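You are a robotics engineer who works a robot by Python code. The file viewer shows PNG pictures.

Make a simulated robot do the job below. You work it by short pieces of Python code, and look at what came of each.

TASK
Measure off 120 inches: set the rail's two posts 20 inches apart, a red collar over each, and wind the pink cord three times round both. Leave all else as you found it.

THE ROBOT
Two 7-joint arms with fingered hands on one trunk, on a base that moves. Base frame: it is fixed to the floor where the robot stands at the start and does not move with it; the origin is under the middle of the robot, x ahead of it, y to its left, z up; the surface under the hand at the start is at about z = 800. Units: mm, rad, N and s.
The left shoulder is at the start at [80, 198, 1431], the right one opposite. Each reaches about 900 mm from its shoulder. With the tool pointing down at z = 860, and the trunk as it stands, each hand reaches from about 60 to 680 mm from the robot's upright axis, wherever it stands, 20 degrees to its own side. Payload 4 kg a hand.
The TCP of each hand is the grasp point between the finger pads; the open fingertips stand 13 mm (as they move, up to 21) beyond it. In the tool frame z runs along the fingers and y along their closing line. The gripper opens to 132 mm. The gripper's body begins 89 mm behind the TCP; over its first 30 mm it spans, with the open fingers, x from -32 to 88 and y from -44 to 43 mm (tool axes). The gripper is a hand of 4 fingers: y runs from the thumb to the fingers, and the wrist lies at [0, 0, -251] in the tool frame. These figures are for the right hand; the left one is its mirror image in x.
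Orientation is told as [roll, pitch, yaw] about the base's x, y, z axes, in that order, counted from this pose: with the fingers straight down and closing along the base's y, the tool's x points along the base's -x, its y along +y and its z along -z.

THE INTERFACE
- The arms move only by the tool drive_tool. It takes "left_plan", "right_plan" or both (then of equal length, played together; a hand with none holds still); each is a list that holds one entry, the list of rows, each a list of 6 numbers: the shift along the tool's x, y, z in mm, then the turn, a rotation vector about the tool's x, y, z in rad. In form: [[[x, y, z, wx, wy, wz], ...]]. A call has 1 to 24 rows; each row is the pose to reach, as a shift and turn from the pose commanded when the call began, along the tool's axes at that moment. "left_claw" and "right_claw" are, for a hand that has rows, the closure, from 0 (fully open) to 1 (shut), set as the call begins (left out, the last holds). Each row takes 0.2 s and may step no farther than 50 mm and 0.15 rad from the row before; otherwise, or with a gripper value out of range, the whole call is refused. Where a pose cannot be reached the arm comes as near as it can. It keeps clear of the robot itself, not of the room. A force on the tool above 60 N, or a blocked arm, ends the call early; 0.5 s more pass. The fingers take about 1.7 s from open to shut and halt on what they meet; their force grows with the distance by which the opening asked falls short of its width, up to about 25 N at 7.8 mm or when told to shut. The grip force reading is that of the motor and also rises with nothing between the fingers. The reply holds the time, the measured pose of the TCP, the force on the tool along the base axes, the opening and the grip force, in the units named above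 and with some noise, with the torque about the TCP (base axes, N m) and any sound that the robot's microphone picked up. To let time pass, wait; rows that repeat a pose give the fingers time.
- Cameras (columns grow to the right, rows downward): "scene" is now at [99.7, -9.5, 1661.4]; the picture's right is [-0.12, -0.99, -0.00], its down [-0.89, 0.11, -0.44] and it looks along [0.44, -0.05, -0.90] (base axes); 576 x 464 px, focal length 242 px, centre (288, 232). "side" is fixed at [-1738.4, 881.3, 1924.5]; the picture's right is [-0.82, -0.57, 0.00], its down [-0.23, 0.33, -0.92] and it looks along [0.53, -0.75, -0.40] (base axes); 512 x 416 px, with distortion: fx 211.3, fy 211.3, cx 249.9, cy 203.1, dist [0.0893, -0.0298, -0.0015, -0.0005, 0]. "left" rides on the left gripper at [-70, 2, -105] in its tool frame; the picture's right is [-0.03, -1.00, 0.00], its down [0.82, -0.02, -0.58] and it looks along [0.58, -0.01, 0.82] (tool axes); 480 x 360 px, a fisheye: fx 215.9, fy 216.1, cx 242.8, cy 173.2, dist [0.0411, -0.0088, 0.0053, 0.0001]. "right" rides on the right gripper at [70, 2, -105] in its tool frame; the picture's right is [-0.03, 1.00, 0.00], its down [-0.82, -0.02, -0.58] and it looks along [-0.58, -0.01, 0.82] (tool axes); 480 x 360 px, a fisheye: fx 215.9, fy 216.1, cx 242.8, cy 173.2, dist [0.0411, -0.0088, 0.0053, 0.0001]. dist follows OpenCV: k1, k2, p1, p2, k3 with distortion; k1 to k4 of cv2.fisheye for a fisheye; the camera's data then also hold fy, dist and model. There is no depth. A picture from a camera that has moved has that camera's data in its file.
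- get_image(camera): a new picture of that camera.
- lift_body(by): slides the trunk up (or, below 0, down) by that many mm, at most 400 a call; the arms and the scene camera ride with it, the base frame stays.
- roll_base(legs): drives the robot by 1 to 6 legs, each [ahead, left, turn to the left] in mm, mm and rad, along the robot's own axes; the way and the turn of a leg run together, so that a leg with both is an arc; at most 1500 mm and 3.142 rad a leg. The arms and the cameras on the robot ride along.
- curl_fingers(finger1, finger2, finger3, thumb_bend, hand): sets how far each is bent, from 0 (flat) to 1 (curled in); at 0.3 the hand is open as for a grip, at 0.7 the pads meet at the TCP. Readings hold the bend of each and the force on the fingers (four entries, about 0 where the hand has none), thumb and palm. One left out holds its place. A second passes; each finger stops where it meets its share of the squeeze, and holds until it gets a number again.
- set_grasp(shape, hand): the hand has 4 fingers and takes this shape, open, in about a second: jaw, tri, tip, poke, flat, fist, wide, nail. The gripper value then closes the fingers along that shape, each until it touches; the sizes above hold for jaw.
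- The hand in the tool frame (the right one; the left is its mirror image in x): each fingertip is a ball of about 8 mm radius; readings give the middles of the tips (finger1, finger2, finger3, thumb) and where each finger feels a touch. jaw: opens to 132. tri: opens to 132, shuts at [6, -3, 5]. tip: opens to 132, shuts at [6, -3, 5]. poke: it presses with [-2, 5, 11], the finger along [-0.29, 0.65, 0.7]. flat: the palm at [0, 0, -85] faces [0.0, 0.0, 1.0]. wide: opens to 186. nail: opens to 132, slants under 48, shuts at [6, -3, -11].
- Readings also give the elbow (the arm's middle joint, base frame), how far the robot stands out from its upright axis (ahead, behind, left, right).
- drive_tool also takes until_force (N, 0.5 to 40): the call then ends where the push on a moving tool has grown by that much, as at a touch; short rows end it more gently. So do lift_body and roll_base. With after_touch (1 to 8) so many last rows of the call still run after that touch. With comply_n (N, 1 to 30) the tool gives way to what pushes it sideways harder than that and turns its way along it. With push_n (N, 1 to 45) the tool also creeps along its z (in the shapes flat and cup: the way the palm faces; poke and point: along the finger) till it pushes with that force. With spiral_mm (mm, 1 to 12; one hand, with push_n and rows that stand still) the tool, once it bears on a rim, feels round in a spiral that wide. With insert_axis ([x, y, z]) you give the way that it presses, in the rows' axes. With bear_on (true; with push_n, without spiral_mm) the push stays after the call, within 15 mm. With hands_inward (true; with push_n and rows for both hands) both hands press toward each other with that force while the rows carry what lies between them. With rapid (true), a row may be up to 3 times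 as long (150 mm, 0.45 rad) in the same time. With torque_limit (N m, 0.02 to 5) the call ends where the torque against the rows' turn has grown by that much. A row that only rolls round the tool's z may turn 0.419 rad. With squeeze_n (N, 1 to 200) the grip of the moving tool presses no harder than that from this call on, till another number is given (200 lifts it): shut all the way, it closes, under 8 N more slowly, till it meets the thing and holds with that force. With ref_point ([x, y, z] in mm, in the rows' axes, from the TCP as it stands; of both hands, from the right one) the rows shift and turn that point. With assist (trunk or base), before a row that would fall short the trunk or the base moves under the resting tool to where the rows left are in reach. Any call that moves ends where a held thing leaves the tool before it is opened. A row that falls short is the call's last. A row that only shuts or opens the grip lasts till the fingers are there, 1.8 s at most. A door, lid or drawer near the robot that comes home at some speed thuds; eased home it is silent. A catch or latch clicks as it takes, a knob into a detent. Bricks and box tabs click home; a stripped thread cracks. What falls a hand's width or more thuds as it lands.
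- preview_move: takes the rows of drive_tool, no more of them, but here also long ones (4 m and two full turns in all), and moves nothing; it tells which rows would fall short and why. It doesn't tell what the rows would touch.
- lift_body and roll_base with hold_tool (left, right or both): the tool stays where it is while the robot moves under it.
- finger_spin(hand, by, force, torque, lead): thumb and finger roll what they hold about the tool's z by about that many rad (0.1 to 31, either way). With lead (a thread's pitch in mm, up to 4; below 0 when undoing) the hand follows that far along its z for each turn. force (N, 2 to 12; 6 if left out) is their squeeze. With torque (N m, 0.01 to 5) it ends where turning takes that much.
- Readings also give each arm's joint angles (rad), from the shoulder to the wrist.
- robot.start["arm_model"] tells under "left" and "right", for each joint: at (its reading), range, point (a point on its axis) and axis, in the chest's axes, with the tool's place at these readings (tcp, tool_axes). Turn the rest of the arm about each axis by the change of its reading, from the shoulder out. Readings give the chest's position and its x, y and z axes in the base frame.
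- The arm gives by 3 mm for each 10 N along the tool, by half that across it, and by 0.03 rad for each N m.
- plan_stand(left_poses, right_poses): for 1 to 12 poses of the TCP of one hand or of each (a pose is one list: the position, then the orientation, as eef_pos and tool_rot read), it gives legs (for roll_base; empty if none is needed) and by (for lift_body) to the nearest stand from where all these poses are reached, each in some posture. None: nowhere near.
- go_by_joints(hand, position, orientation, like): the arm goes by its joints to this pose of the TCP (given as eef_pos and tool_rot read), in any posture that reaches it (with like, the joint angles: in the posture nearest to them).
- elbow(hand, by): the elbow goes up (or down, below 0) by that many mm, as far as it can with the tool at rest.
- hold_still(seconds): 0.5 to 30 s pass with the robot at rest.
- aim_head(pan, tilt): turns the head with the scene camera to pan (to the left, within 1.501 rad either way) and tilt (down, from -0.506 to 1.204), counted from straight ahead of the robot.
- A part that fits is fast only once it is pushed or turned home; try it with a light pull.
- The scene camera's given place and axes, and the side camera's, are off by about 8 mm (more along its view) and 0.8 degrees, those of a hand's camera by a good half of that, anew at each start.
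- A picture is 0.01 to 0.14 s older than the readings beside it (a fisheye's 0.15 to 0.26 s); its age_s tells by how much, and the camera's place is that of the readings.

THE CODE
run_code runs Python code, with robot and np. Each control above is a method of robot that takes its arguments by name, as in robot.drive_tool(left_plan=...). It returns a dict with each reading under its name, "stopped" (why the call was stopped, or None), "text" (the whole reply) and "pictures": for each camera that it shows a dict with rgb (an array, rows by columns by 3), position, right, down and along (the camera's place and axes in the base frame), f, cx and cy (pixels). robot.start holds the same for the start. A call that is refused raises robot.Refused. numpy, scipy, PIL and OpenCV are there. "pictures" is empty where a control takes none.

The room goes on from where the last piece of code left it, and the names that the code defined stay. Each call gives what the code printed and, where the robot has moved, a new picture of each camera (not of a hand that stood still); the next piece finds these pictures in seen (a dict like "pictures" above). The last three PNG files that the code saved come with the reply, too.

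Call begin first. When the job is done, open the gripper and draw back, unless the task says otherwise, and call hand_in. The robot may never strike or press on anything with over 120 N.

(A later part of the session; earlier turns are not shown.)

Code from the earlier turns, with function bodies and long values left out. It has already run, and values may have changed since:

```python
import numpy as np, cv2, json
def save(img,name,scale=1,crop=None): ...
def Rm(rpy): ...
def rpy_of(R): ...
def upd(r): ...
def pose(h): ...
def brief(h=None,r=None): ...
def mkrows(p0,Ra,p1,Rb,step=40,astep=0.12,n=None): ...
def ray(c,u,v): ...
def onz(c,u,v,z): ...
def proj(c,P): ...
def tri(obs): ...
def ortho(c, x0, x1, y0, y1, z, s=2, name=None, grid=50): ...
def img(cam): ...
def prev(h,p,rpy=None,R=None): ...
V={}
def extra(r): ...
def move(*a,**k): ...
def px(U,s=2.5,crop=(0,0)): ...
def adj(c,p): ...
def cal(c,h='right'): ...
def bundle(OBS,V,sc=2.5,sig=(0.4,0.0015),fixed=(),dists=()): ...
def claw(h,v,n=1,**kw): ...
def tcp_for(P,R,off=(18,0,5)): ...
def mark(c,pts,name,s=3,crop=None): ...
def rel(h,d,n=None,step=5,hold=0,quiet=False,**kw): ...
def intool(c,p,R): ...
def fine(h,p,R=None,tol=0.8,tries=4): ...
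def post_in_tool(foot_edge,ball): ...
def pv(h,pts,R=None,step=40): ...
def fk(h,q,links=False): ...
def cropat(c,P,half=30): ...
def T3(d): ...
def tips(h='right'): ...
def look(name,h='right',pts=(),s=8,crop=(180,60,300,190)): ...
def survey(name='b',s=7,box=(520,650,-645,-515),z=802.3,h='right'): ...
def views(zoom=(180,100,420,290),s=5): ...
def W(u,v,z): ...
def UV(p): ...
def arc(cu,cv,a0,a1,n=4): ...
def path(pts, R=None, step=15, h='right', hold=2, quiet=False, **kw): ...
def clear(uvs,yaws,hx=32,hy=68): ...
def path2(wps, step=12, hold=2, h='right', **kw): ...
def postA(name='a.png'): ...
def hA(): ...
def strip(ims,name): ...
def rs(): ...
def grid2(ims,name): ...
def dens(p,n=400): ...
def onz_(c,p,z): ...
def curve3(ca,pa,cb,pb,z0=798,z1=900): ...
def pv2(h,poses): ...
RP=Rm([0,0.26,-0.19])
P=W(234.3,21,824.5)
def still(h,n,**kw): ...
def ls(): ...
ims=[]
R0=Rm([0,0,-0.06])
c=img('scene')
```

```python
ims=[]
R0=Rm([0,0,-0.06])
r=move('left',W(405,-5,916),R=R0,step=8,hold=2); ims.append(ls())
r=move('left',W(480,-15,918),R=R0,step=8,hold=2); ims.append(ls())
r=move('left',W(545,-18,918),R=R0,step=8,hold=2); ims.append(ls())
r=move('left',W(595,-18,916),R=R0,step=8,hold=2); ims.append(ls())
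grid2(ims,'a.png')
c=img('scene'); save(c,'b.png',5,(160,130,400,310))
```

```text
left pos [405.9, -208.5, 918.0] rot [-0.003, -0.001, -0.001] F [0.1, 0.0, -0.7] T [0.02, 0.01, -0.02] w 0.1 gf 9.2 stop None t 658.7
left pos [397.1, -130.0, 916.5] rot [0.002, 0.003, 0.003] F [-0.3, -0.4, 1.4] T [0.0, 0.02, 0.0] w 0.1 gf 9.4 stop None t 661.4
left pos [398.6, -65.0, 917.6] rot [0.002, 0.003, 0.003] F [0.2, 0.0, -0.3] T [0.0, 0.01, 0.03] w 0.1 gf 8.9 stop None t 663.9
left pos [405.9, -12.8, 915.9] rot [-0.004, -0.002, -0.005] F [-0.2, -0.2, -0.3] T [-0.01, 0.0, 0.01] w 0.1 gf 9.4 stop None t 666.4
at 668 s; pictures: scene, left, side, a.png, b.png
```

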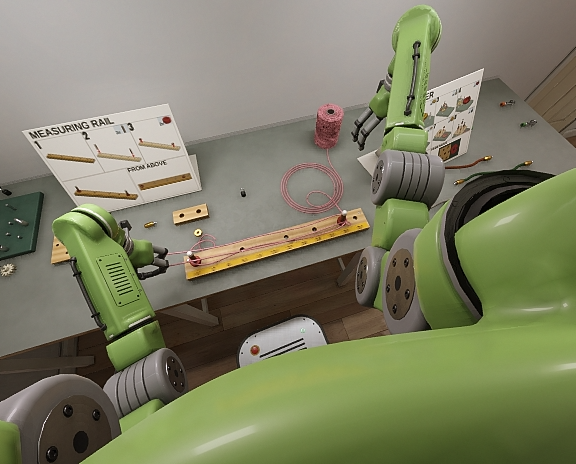

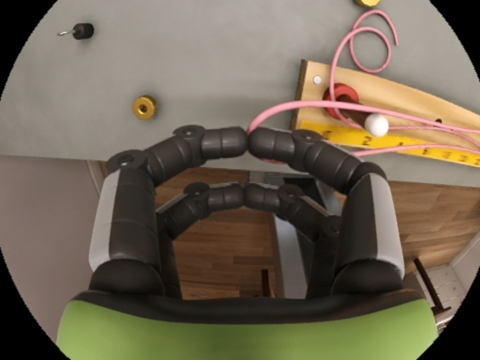

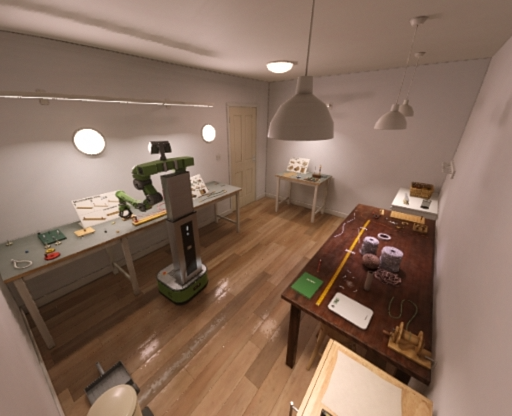

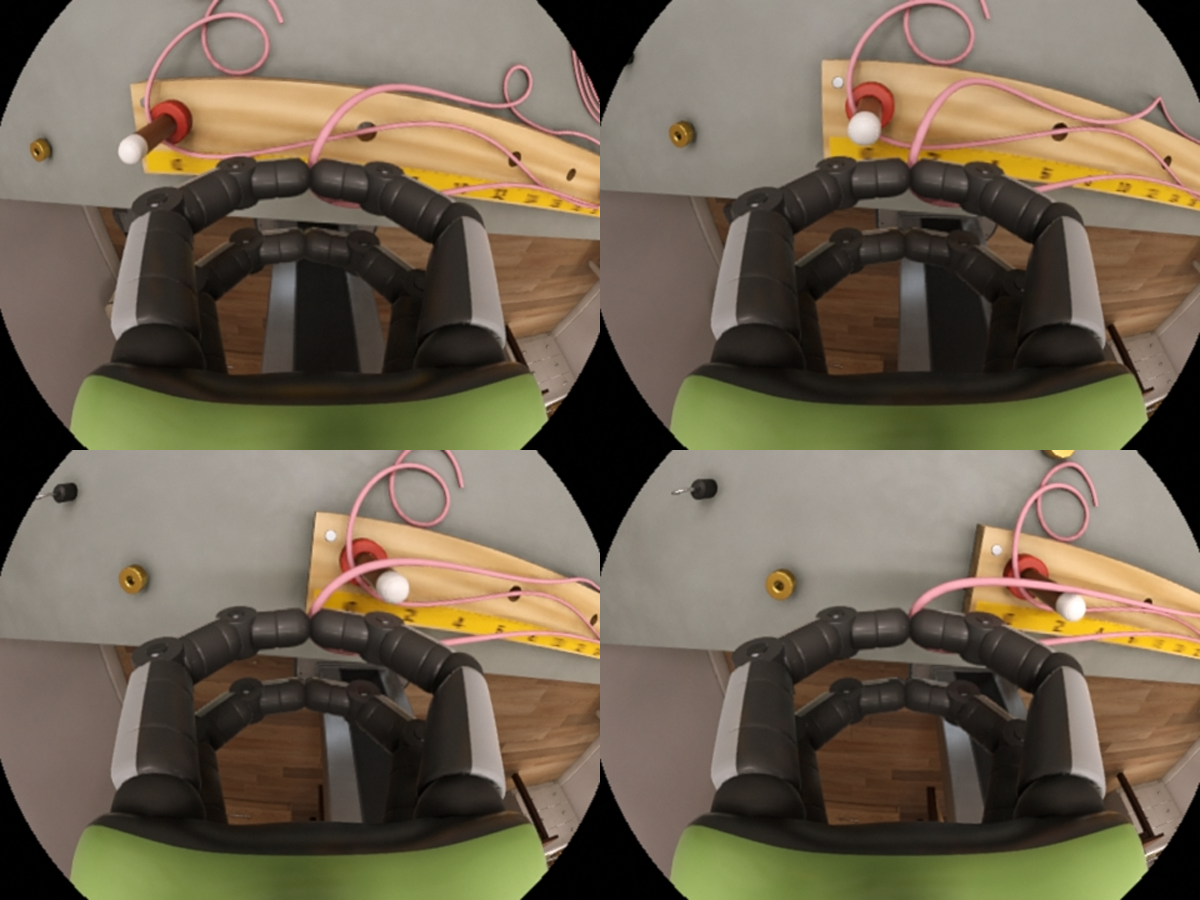

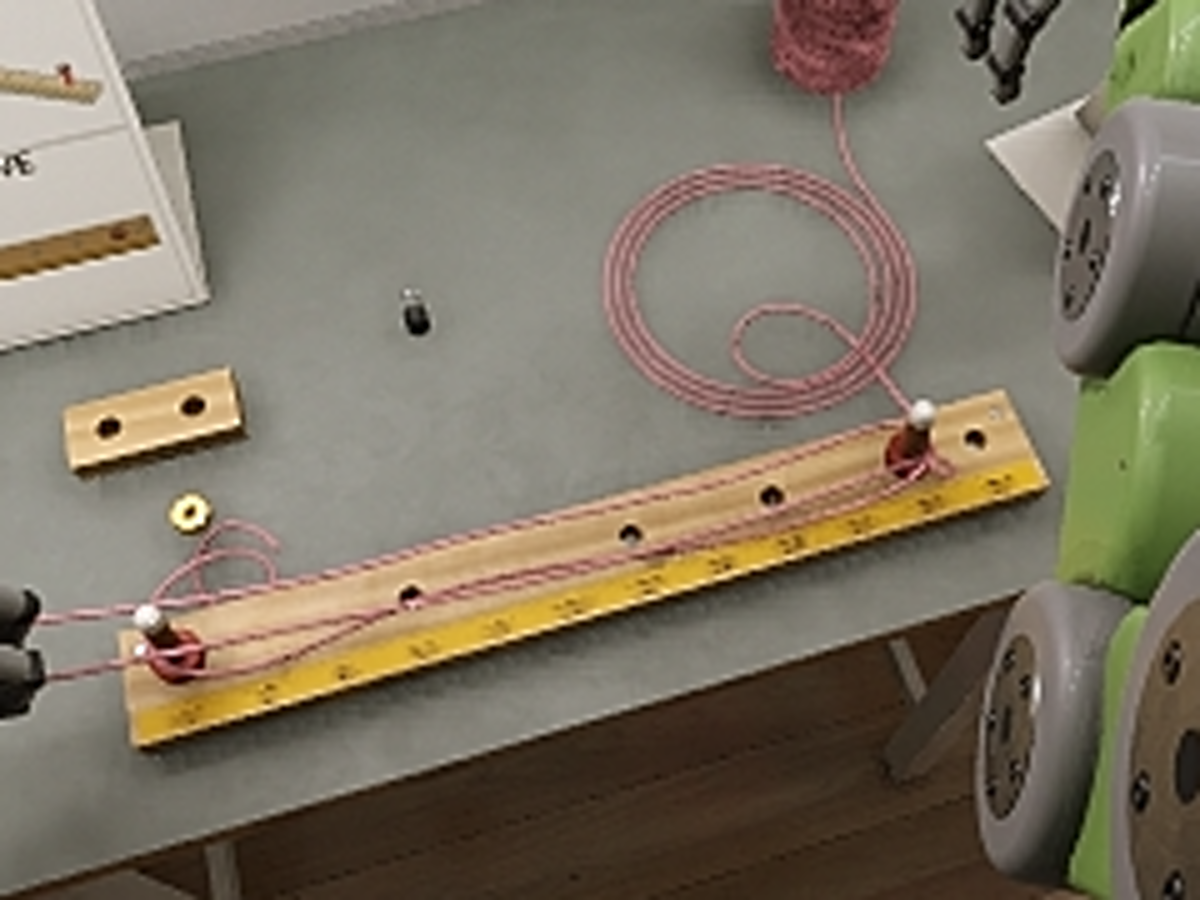

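```python
r=move('left',W(594,-18,842),R=R0,step=6,hold=2,until_force=5)
print(r['left_joint angles'])
c=img('left'); V['l']=c; save(c,'a.png',2.5)
c=img('scene'); save(c,'b.png',5,(160,130,400,310))
c=img('right'); save(c,'c.png',6,(250,0,450,130))
```

```text
left pos [411.0, -14.9, 844.1] rot [-0.001, -0.003, 0.003] F [-0.4, -0.6, -0.2] T [0.01, -0.01, -0.03] w 0.1 gf 9.0 stop None t 671.3
[0.152, -0.567, 1.196, 1.1, 2.403, 2.142, -2.464]
at 671 s; pictures: scene, left, side, a.png, b.png, c.png
```

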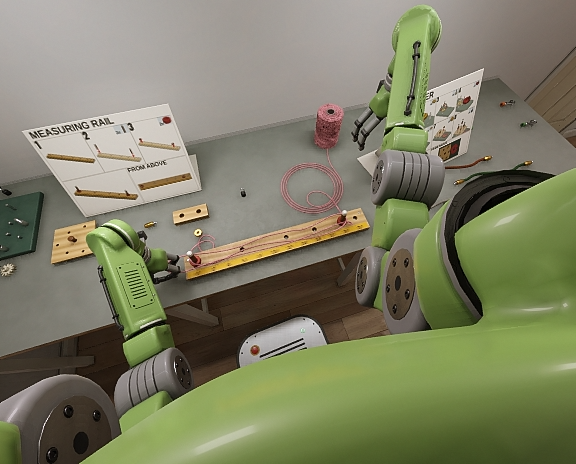

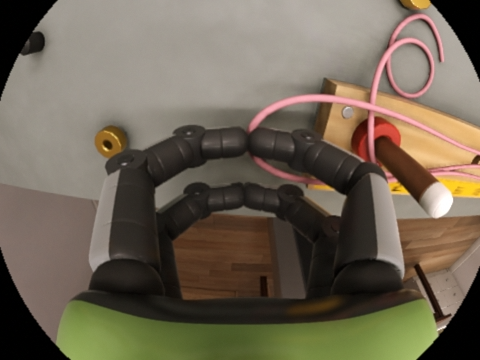

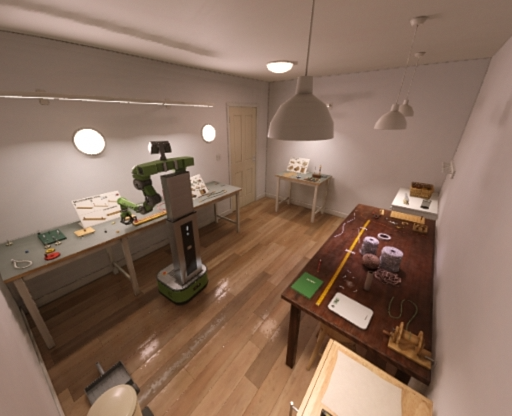

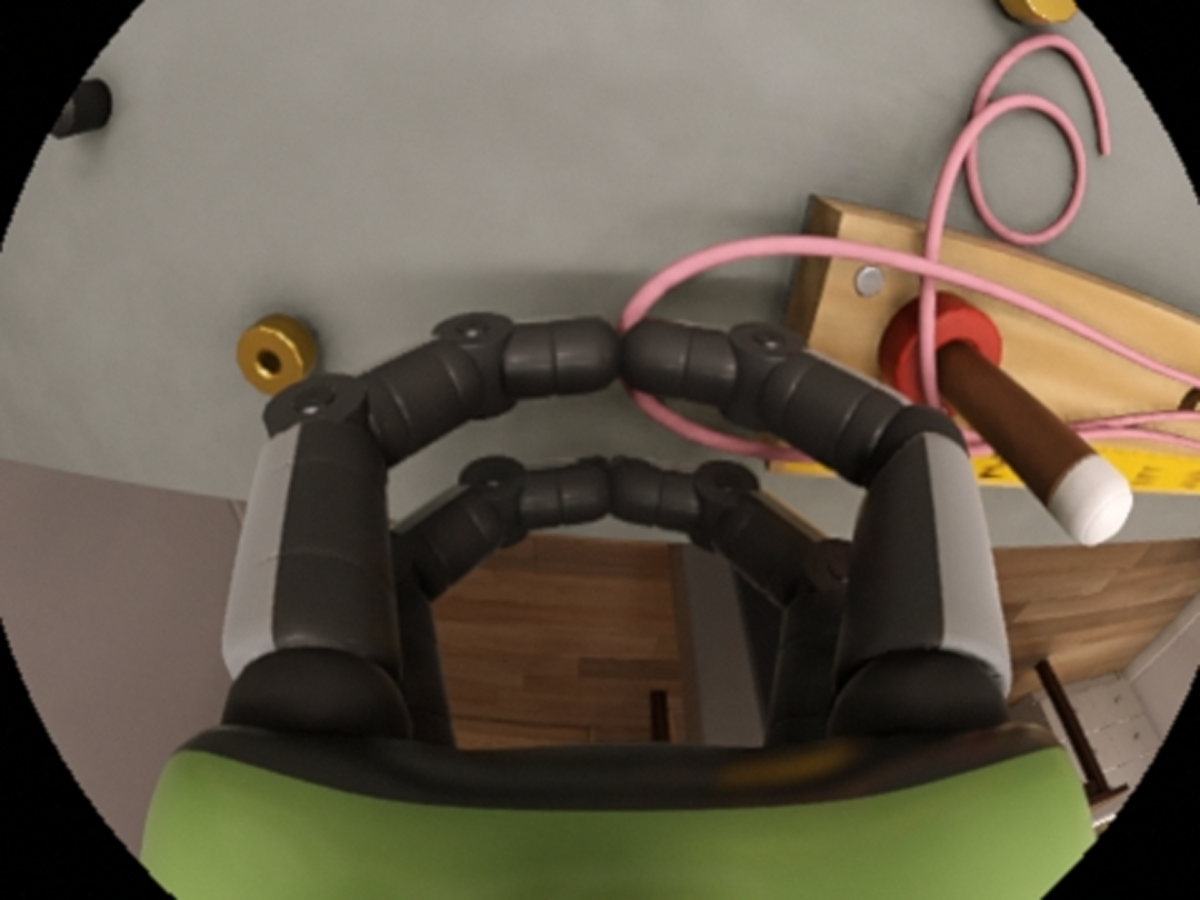

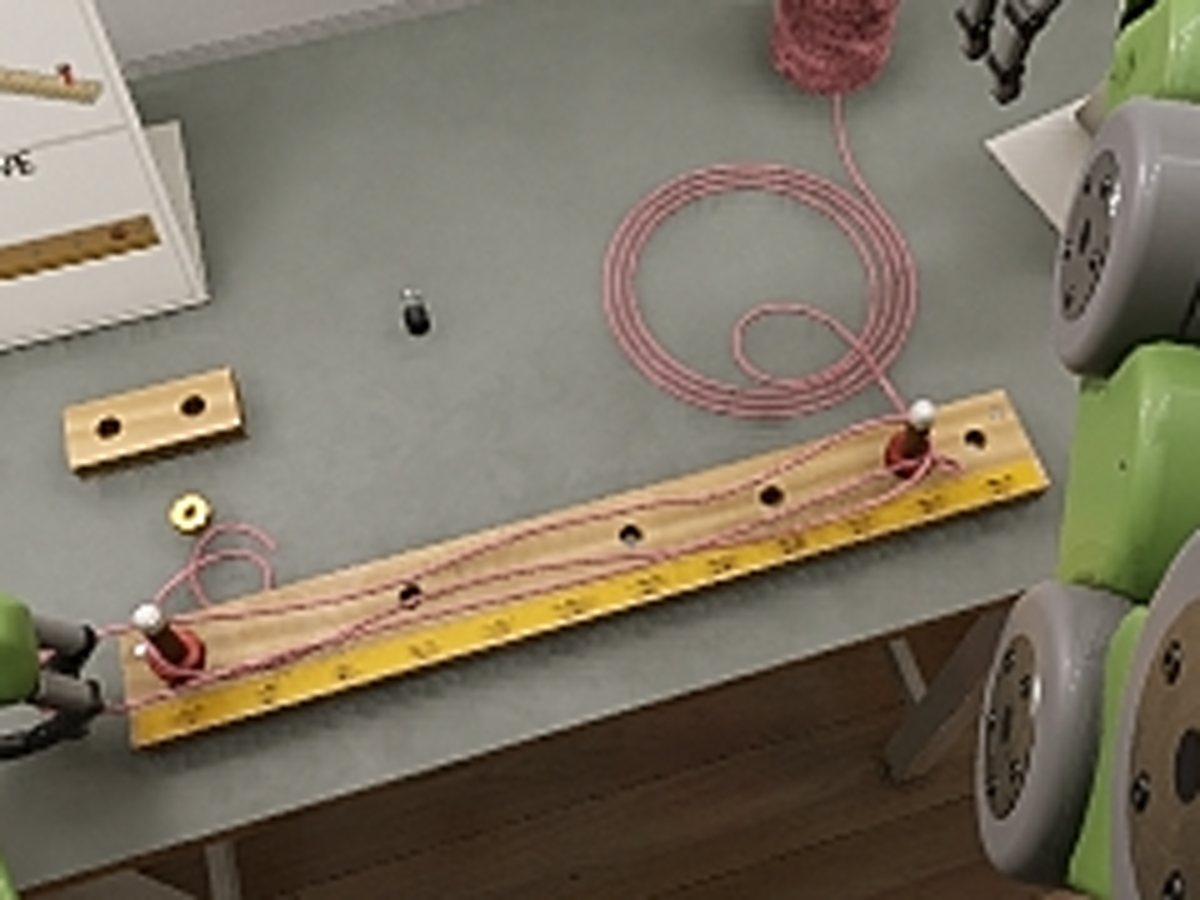

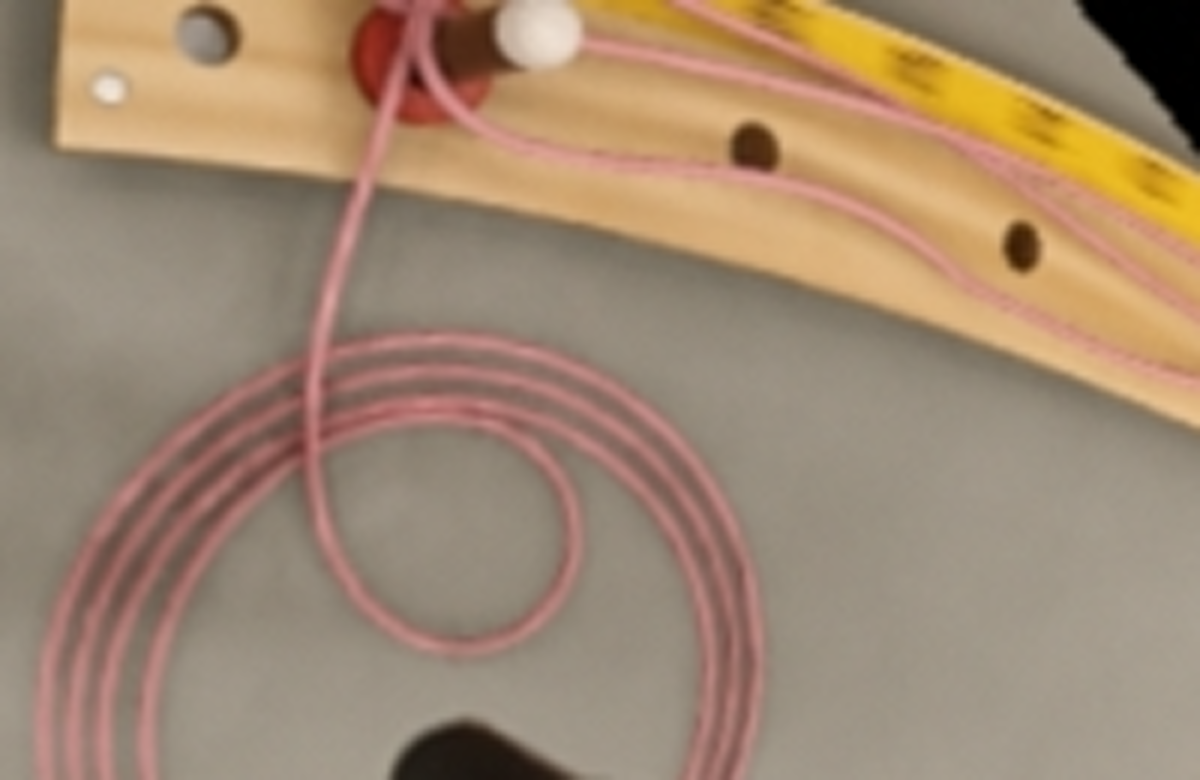

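```python
r=move('right',W(200,100,990),R=Rm([0,0,-0.8]),step=25,hold=1)
claw('right',0.6,5)
r=move('right',W(375,108,890),R=Rm([0,0,-1.57]),step=20,hold=3); print(r['right_joint angles'])
c=img('right'); V['e5']=c; save(c,'a.png',2.5)
ortho(cal(c,'right'),440,570,-230,-90,802.4,s=8,name='b.png',grid=10)
```

```text
right pos [468.6, -420.1, 988.2] rot [0.001, -0.002, -0.793] F [0.3, 0.3, 0.0] T [-0.03, 0.0, 0.0] w 91.8 gf 0.1 stop None t 675.2
right pos [501.8, -236.2, 893.8] rot [-0.002, 0.0, -1.577] F [0.2, -0.3, 0.7] T [0.0, 0.02, 0.01] w 51.6 gf 0.1 stop None t 680.3
[-0.478, 0.049, 1.255, 0.368, 0.691, -2.056, 1.182]
at 680 s; pictures: scene, right, side, a.png, b.png
```

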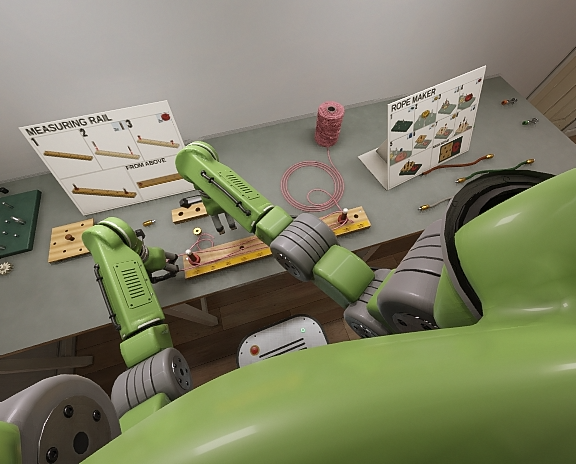

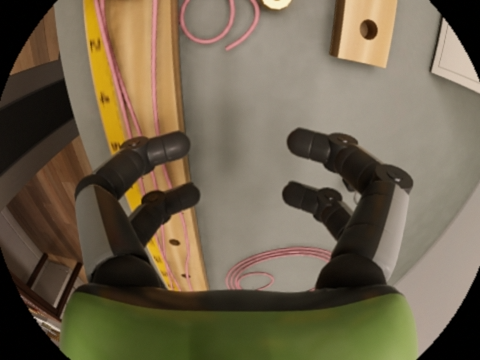

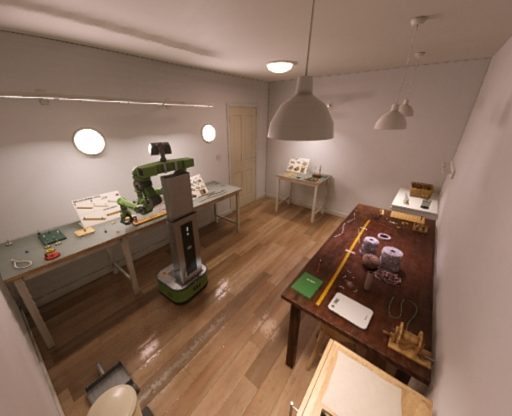

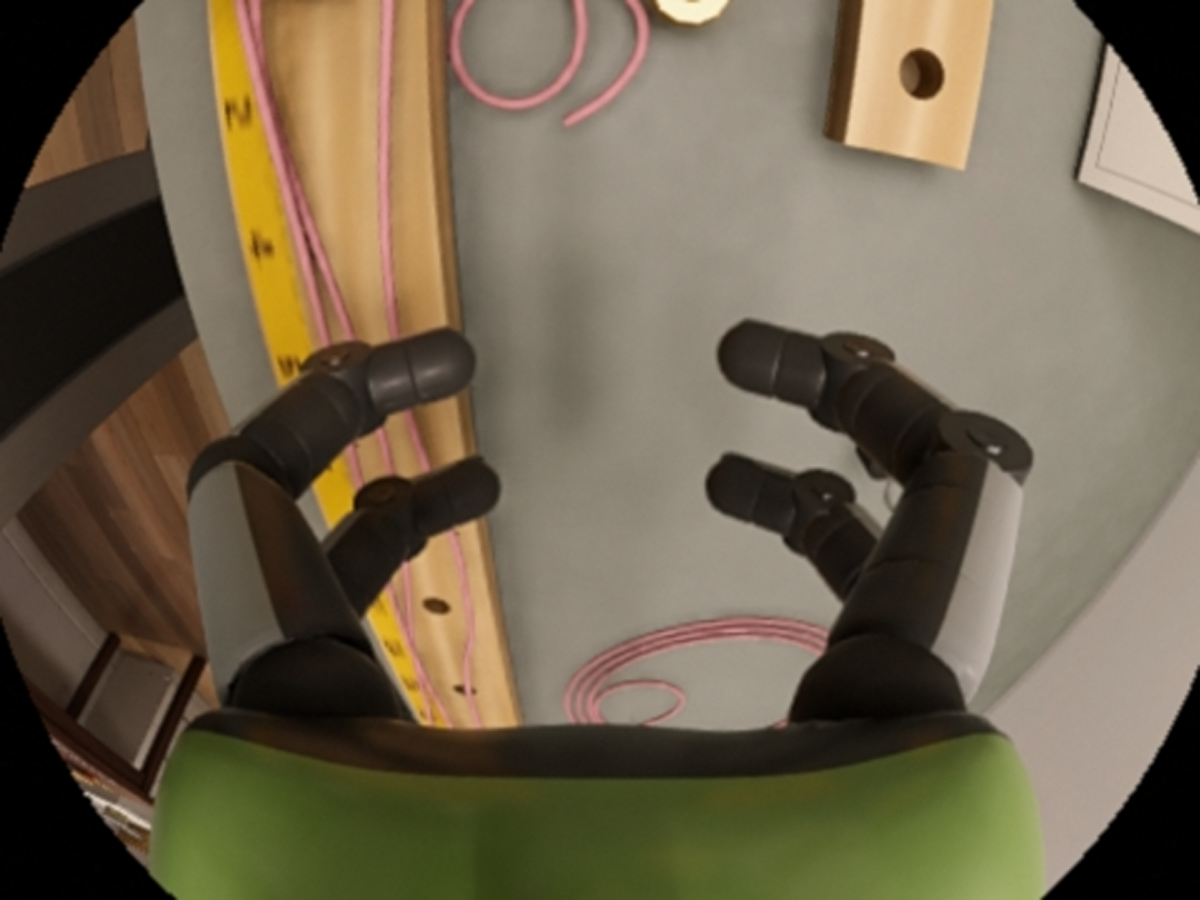

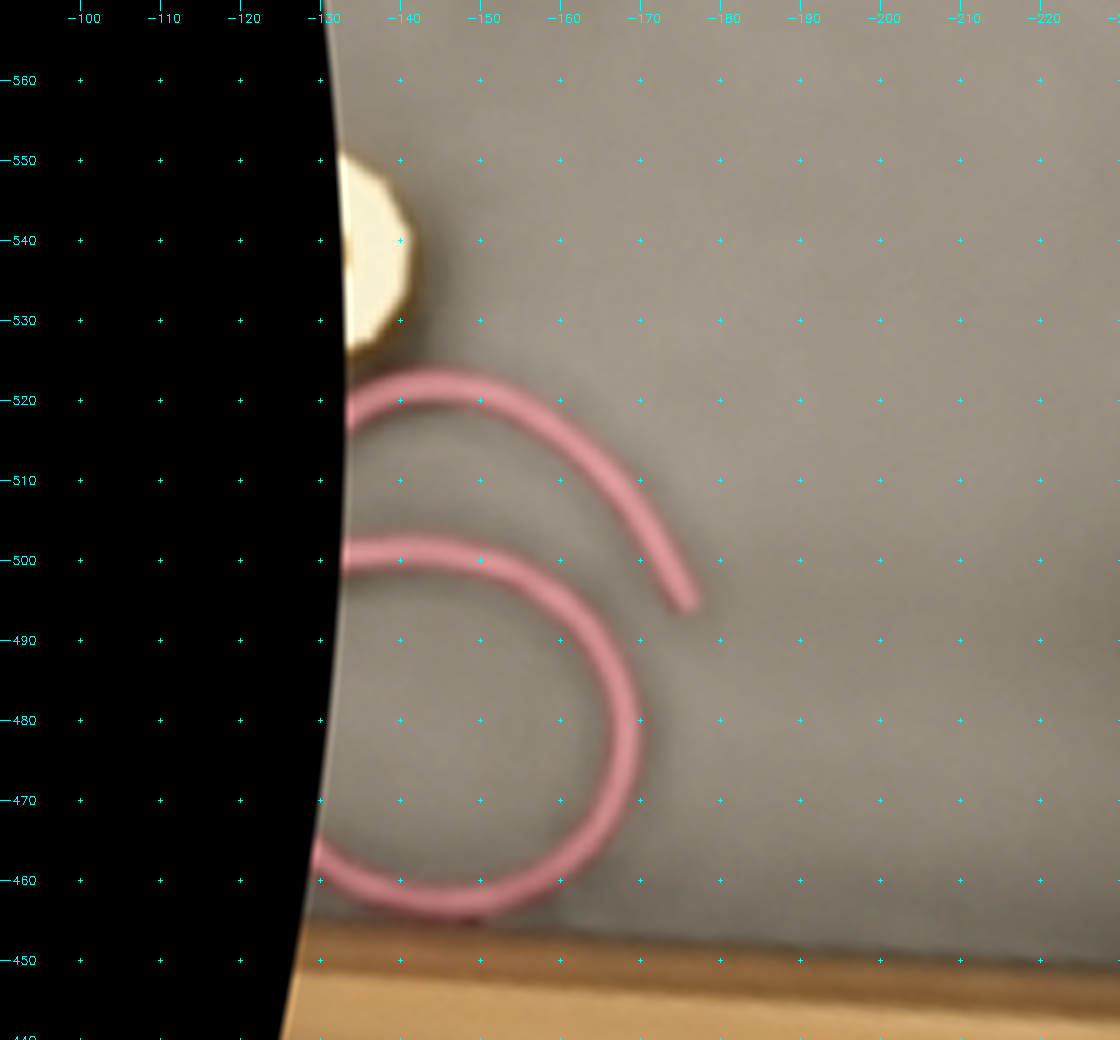

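```python
RE=Rm([0,-0.19,-3.13]); PE=np.array([511,-165.3,800.3])
Th=tcp_for(PE+[0,0,60],RE,(18,0,-11)); print(Th)
print(pv2('right',[(np.array([500,-200,890]),Rm([0,0,-2.4])),(Th,RE),(Th-[0,0,52],RE)]))
claw('right',0.88,5)
r=move('right',[500,-200,890],R=Rm([0,0,-2.4]),step=12,hold=1)
r=move('right',Th,R=RE,step=8,hold=3); print(r['right_joint angles'])
c=img('right'); V['e6']=c; mark(cal(c,'right'),[PE+[0,0,2.2]],'a.png',5,(120,20,360,220))
ortho(cal(c,'right'),440,570,-230,-90,802.4,s=8,name='b.png',grid=10)
```

```text
[ 491.35 -163.37  852.87]
every row is in reach
right fingertips at the last pose, as now bent (base frame): [[502.0, -200.0, 803.0], [467.0, -200.0, 810.0], [465.0, -132.0, 808.0], [501.0, -131.0, 802.0]]
right pos [495.2, -199.9, 888.0] rot [0.002, -0.004, -2.4] F [0.4, 0.4, -0.4] T [0.02, -0.01, 0.01] w 15.1 gf 0.1 stop None t 684.5
right pos [484.9, -166.3, 852.0] rot [0.019, -0.188, -3.133] F [0.1, 0.1, 0.4] T [0.02, 0.03, -0.01] w 15.1 gf 0.0 stop None t 687.2
[-0.576, 0.52, 0.864, 0.021, 0.7, -1.911, 2.749]
at 687 s; pictures: scene, right, side, a.png, b.png
```

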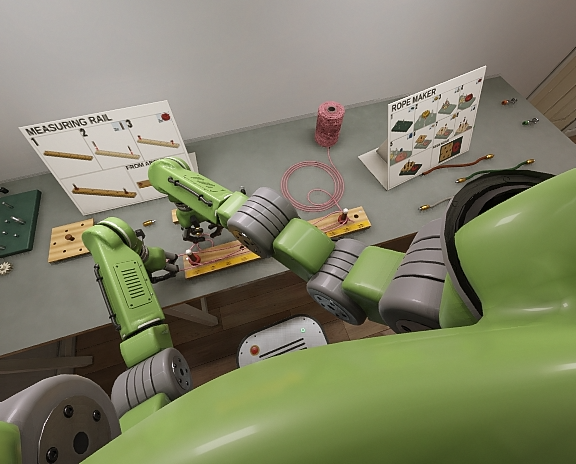

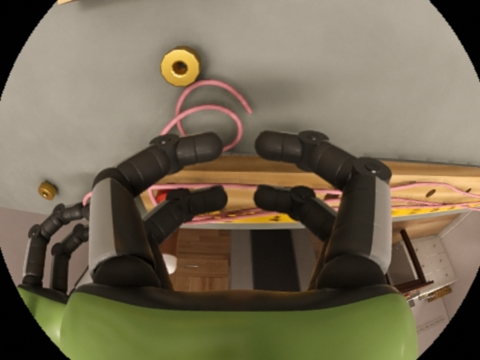

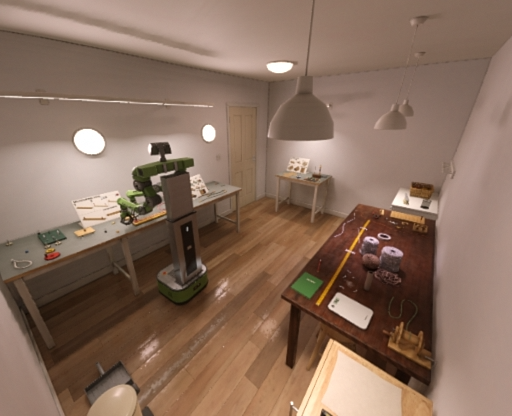

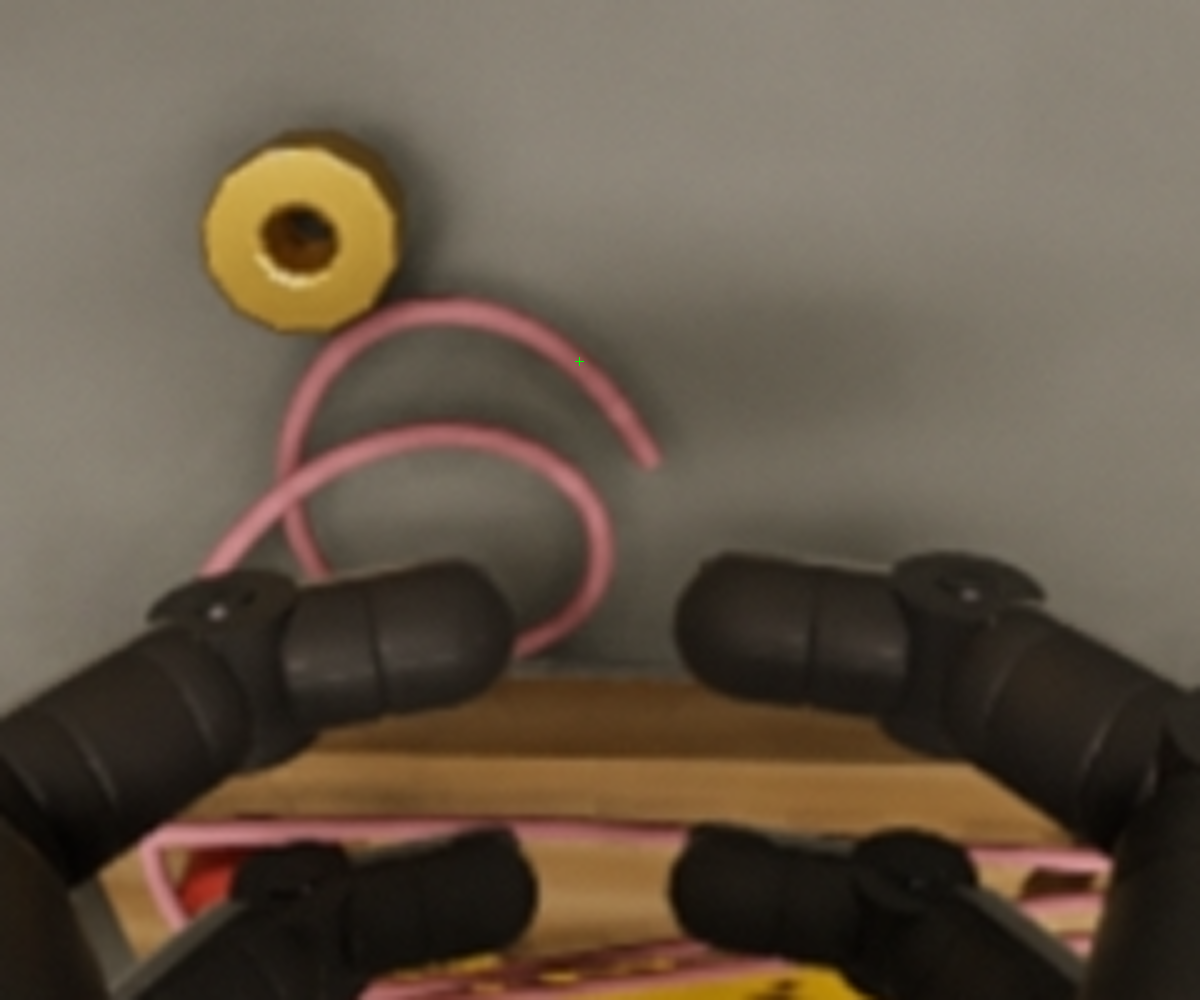

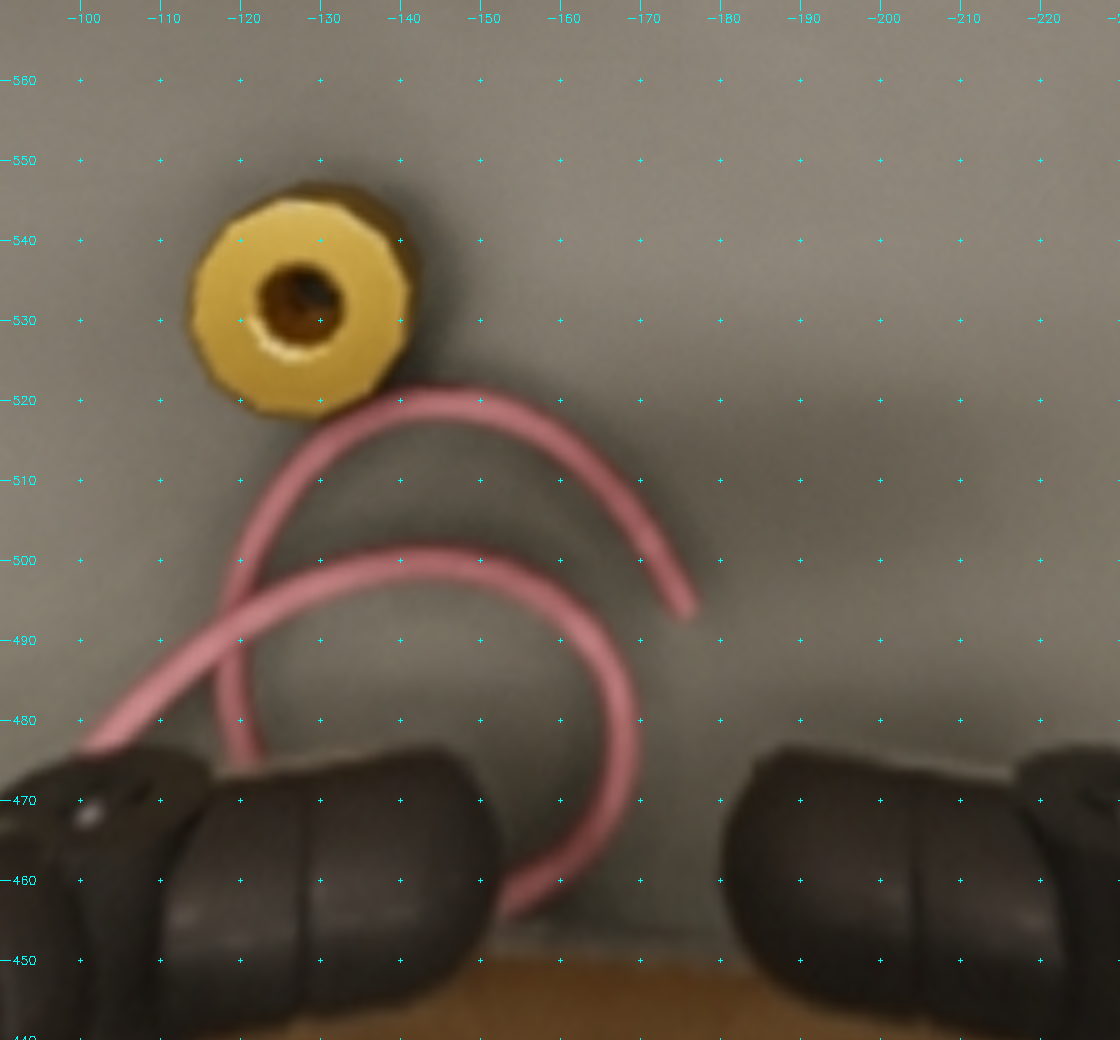

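```python
r=upd(robot.roll_base(legs=[[0,55,0]],hold_tool='both')); print(r['robot x, y, heading'],r['stopped'])
r=upd(robot.lift_body(by=-30,hold_tool='both')); print(r['chest position'],r['stopped'],r['right_joint angles'],r['left_joint angles'],r['left_eef_pos'])
PE=np.array([510,-165.5,800.3])
r=move('right',tcp_for(PE+[0,0,22],RE,(18,0,-11)),R=RE,step=6,hold=3); print(r['right_joint angles'])
fine('right',tcp_for(PE+[0,0,19],RE,(18,0,-11)),0.7,3)
c=img('right'); V['e7']=c; mark(cal(c,'right'),[PE+[0,0,2.2]],'a.png',6,(140,60,340,220))
print(tips('right'))
```

```text
[-12.2, -209.2, 0.002] None
[-8.7, -209.7, 1303.7] None [-0.485, 0.288, 1.141, 0.084, 0.775, -2.079, 2.756] [-0.009, -0.611, 1.274, 1.155, 2.311, 2.285, -2.395] [412.0, -15.4, 843.0]
right pos [490.9, -161.6, 815.1] rot [0.007, -0.188, -3.131] F [0.0, -0.4, -0.1] T [0.02, 0.0, -0.01] w 15.1 gf 0.0 stop None t 692.2
[-0.485, 0.337, 0.967, 0.18, 0.756, -2.025, 2.721]
right pos [490.2, -165.5, 810.1] rot [0.007, -0.188, -3.131] F [0.2, 1.3, 0.2] T [-0.01, 0.0, 0.0] w 15.1 gf 0.1 stop None t 694.0
[[ 508.77 -183.63  818.34]
 [ 472.92 -178.62  825.01]
 [ 476.32 -147.63  823.57]
 [ 511.65 -151.28  817.09]]
at 694 s; pictures: scene, right, side, a.png
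```

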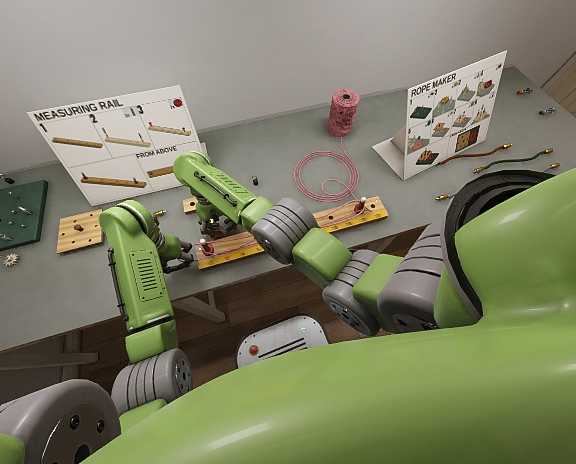

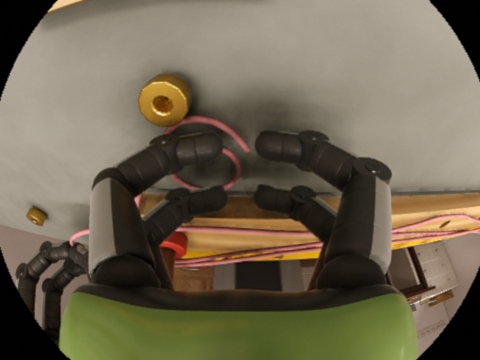

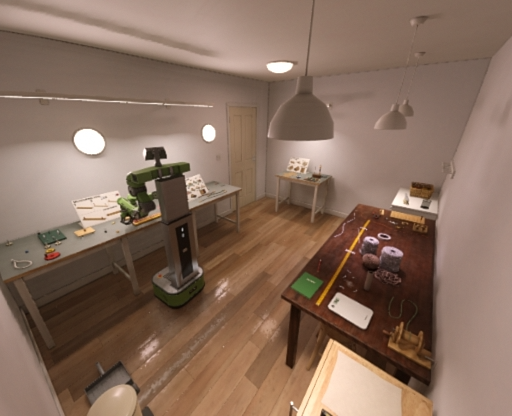

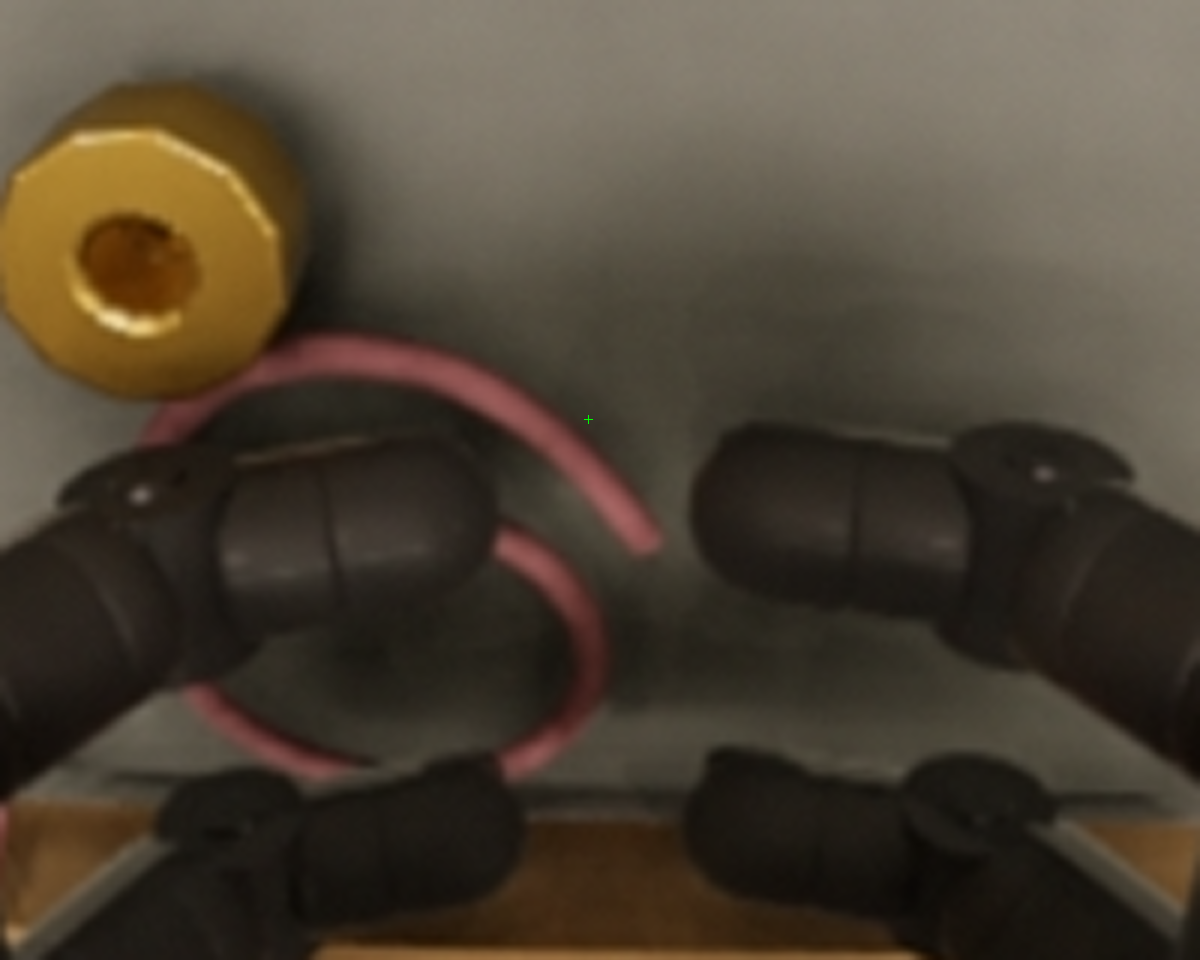

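```python
p,_=pose('right')
fine('right',p+[-1.3,3.8,-2],0.6,3); print(tips('right')[[0,3]])
r=rel('right',[0,0,-12],step=1,until_force=2.5)
r=still('right',5,push_n=5)
print(tips('right')[[0,3]])
c=img('right'); save(c,'a.png',6,(140,60,340,220))
```

```text
right pos [489.7, -160.8, 808.5] rot [0.007, -0.188, -3.131] F [0.4, -0.6, -0.5] T [-0.03, 0.01, -0.02] w 15.1 gf 0.0 stop None t 697.0
[[ 508.27 -178.93  816.74]
 [ 511.15 -146.58  815.49]]
right pos [489.9, -160.8, 801.5] rot [0.005, -0.187, -3.13] F [-0.1, 0.0, 1.3] T [0.01, -0.03, 0.01] w 15.2 gf 0.1 stop stopped in row 9 (right hand): the force on the tool changed by as much as was asked; the commanded pose now lies on the row's line, as far along as the tool got t 699.3
   ff [0.5, 0.1, 0.1, 0.0, 0.9, 0.0] [[23.2, 10.7, -3.1], None, None, [23.0, -11.2, -3.9]] None
   !! stopped in row 9 (right hand): the force on the tool changed by as much as was asked; the commanded pose now lies on the row's line, as far along as the tool got
right pos [489.5, -160.7, 801.1] rot [0.0, -0.186, -3.129] F [0.2, -1.1, 5.4] T [-0.02, -0.12, 0.03] w 15.9 gf 0.1 stop None t 700.8
   ff [1.7, 0.0, 0.0, 0.1, 3.8, 0.0] [0.16, -0.05, 4.13]
[[ 508.07 -178.88  809.25]
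 [ 510.96 -147.9   809.24]]
at 701 s; pictures: scene, right, side, a.png
```

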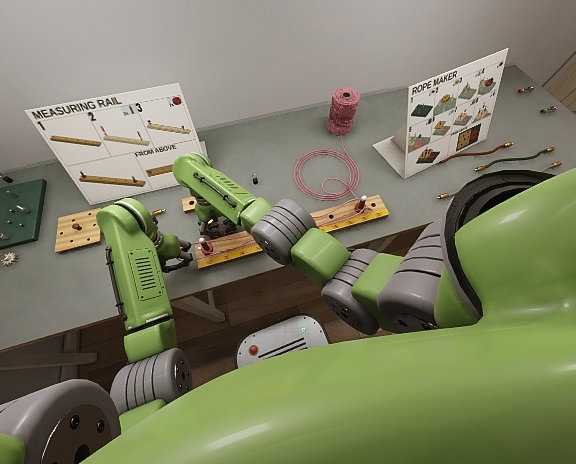

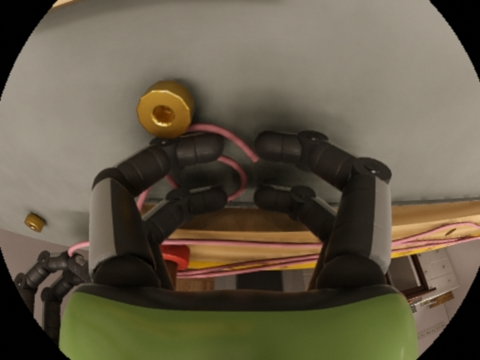

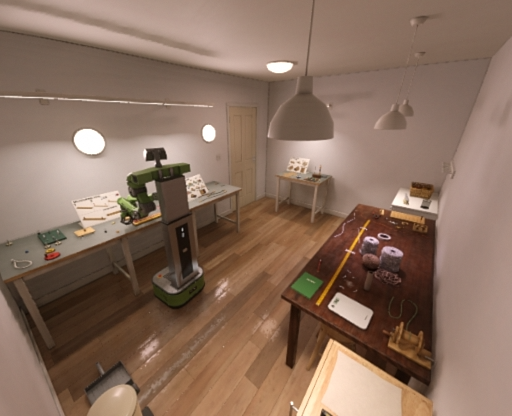

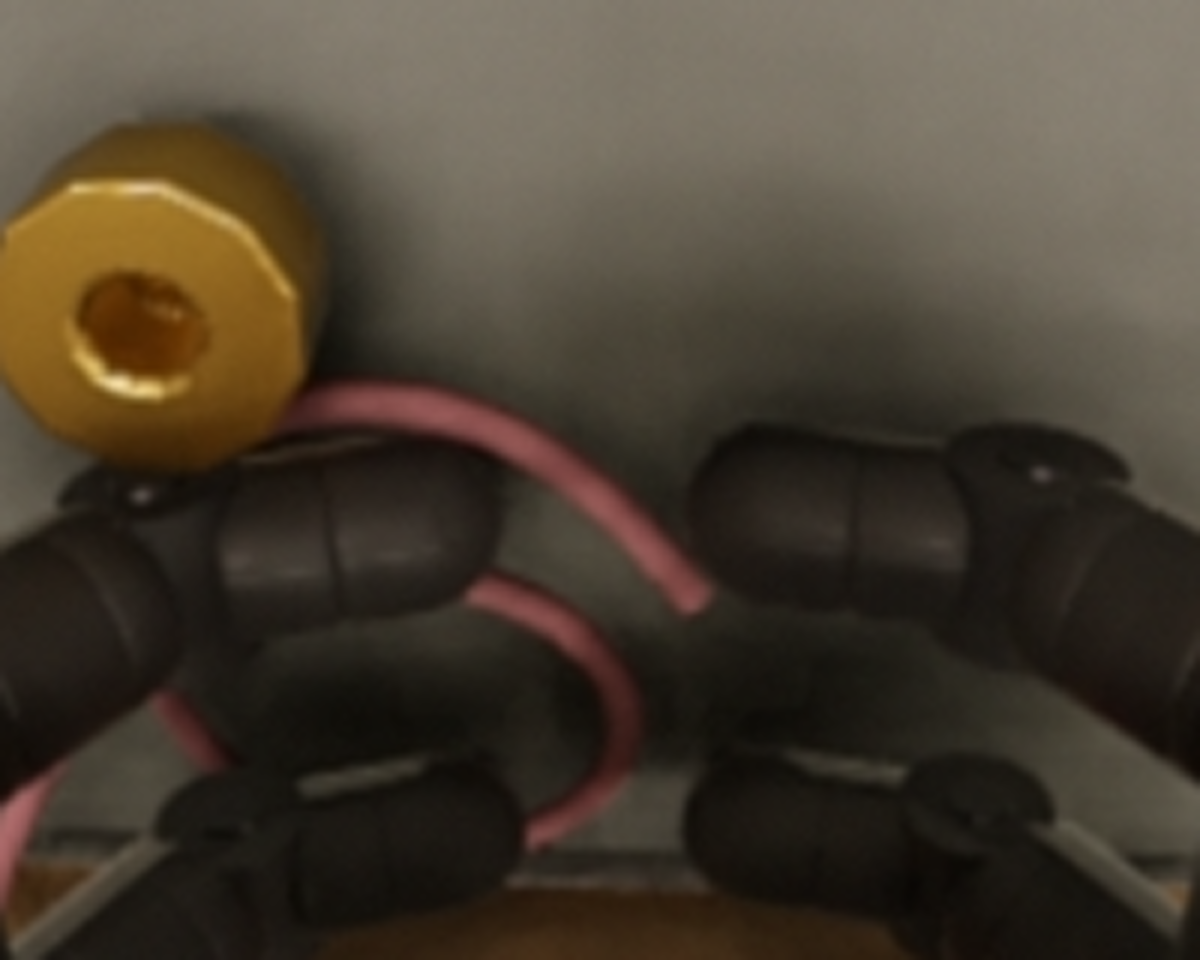

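```python
r=still('right',9,push_n=5,squeeze_n=5,right_claw=1.0)
c=img('right'); save(c,'a.png',6,(140,60,340,220))
r=rel('right',[0,0,10],step=1.5,hold=1)
r=still('right',4,squeeze_n=12,right_claw=1.0)
r=rel('right',[0,-6,14],step=3,hold=2)
c=img('right'); save(c,'b.png',6,(140,60,340,220))
```

```text
right pos [489.8, -159.9, 801.5] rot [0.001, -0.189, -3.131] F [0.6, 0.4, 4.8] T [0.0, -0.14, -0.01] w 0.0 gf 5.2 stop None t 702.7
   ff [1.4, 0.0, 0.0, 0.0, 3.4, 0.0] [-0.11, 0.43, 5.59]
right pos [488.9, -161.0, 809.7] rot [0.002, -0.192, -3.131] F [-0.4, 0.0, 0.0] T [0.0, 0.01, 0.04] w 0.0 gf 3.4 stop None t 704.4
   ff [0.0, 0.0, 0.0, 0.0, 0.1, 0.0] None None
right pos [488.7, -161.3, 809.2] rot [0.002, -0.194, -3.131] F [-0.3, 1.5, -0.3] T [0.02, 0.01, -0.04] w 0.0 gf 6.3 stop None t 705.3
   ff [0.1, 0.1, 0.0, 0.1, 0.1, 0.0] [0.18, 0.11, -0.22]
right pos [488.1, -167.7, 823.0] rot [0.002, -0.194, -3.131] F [-0.4, 0.4, 0.2] T [0.0, 0.01, -0.03] w 0.0 gf 5.2 stop None t 707.0
   ff [0.1, 0.0, 0.0, 0.0, 0.0, 0.0] None [0.11, -0.08, 0.45]
at 707 s; pictures: scene, right, side, a.png, b.png
```

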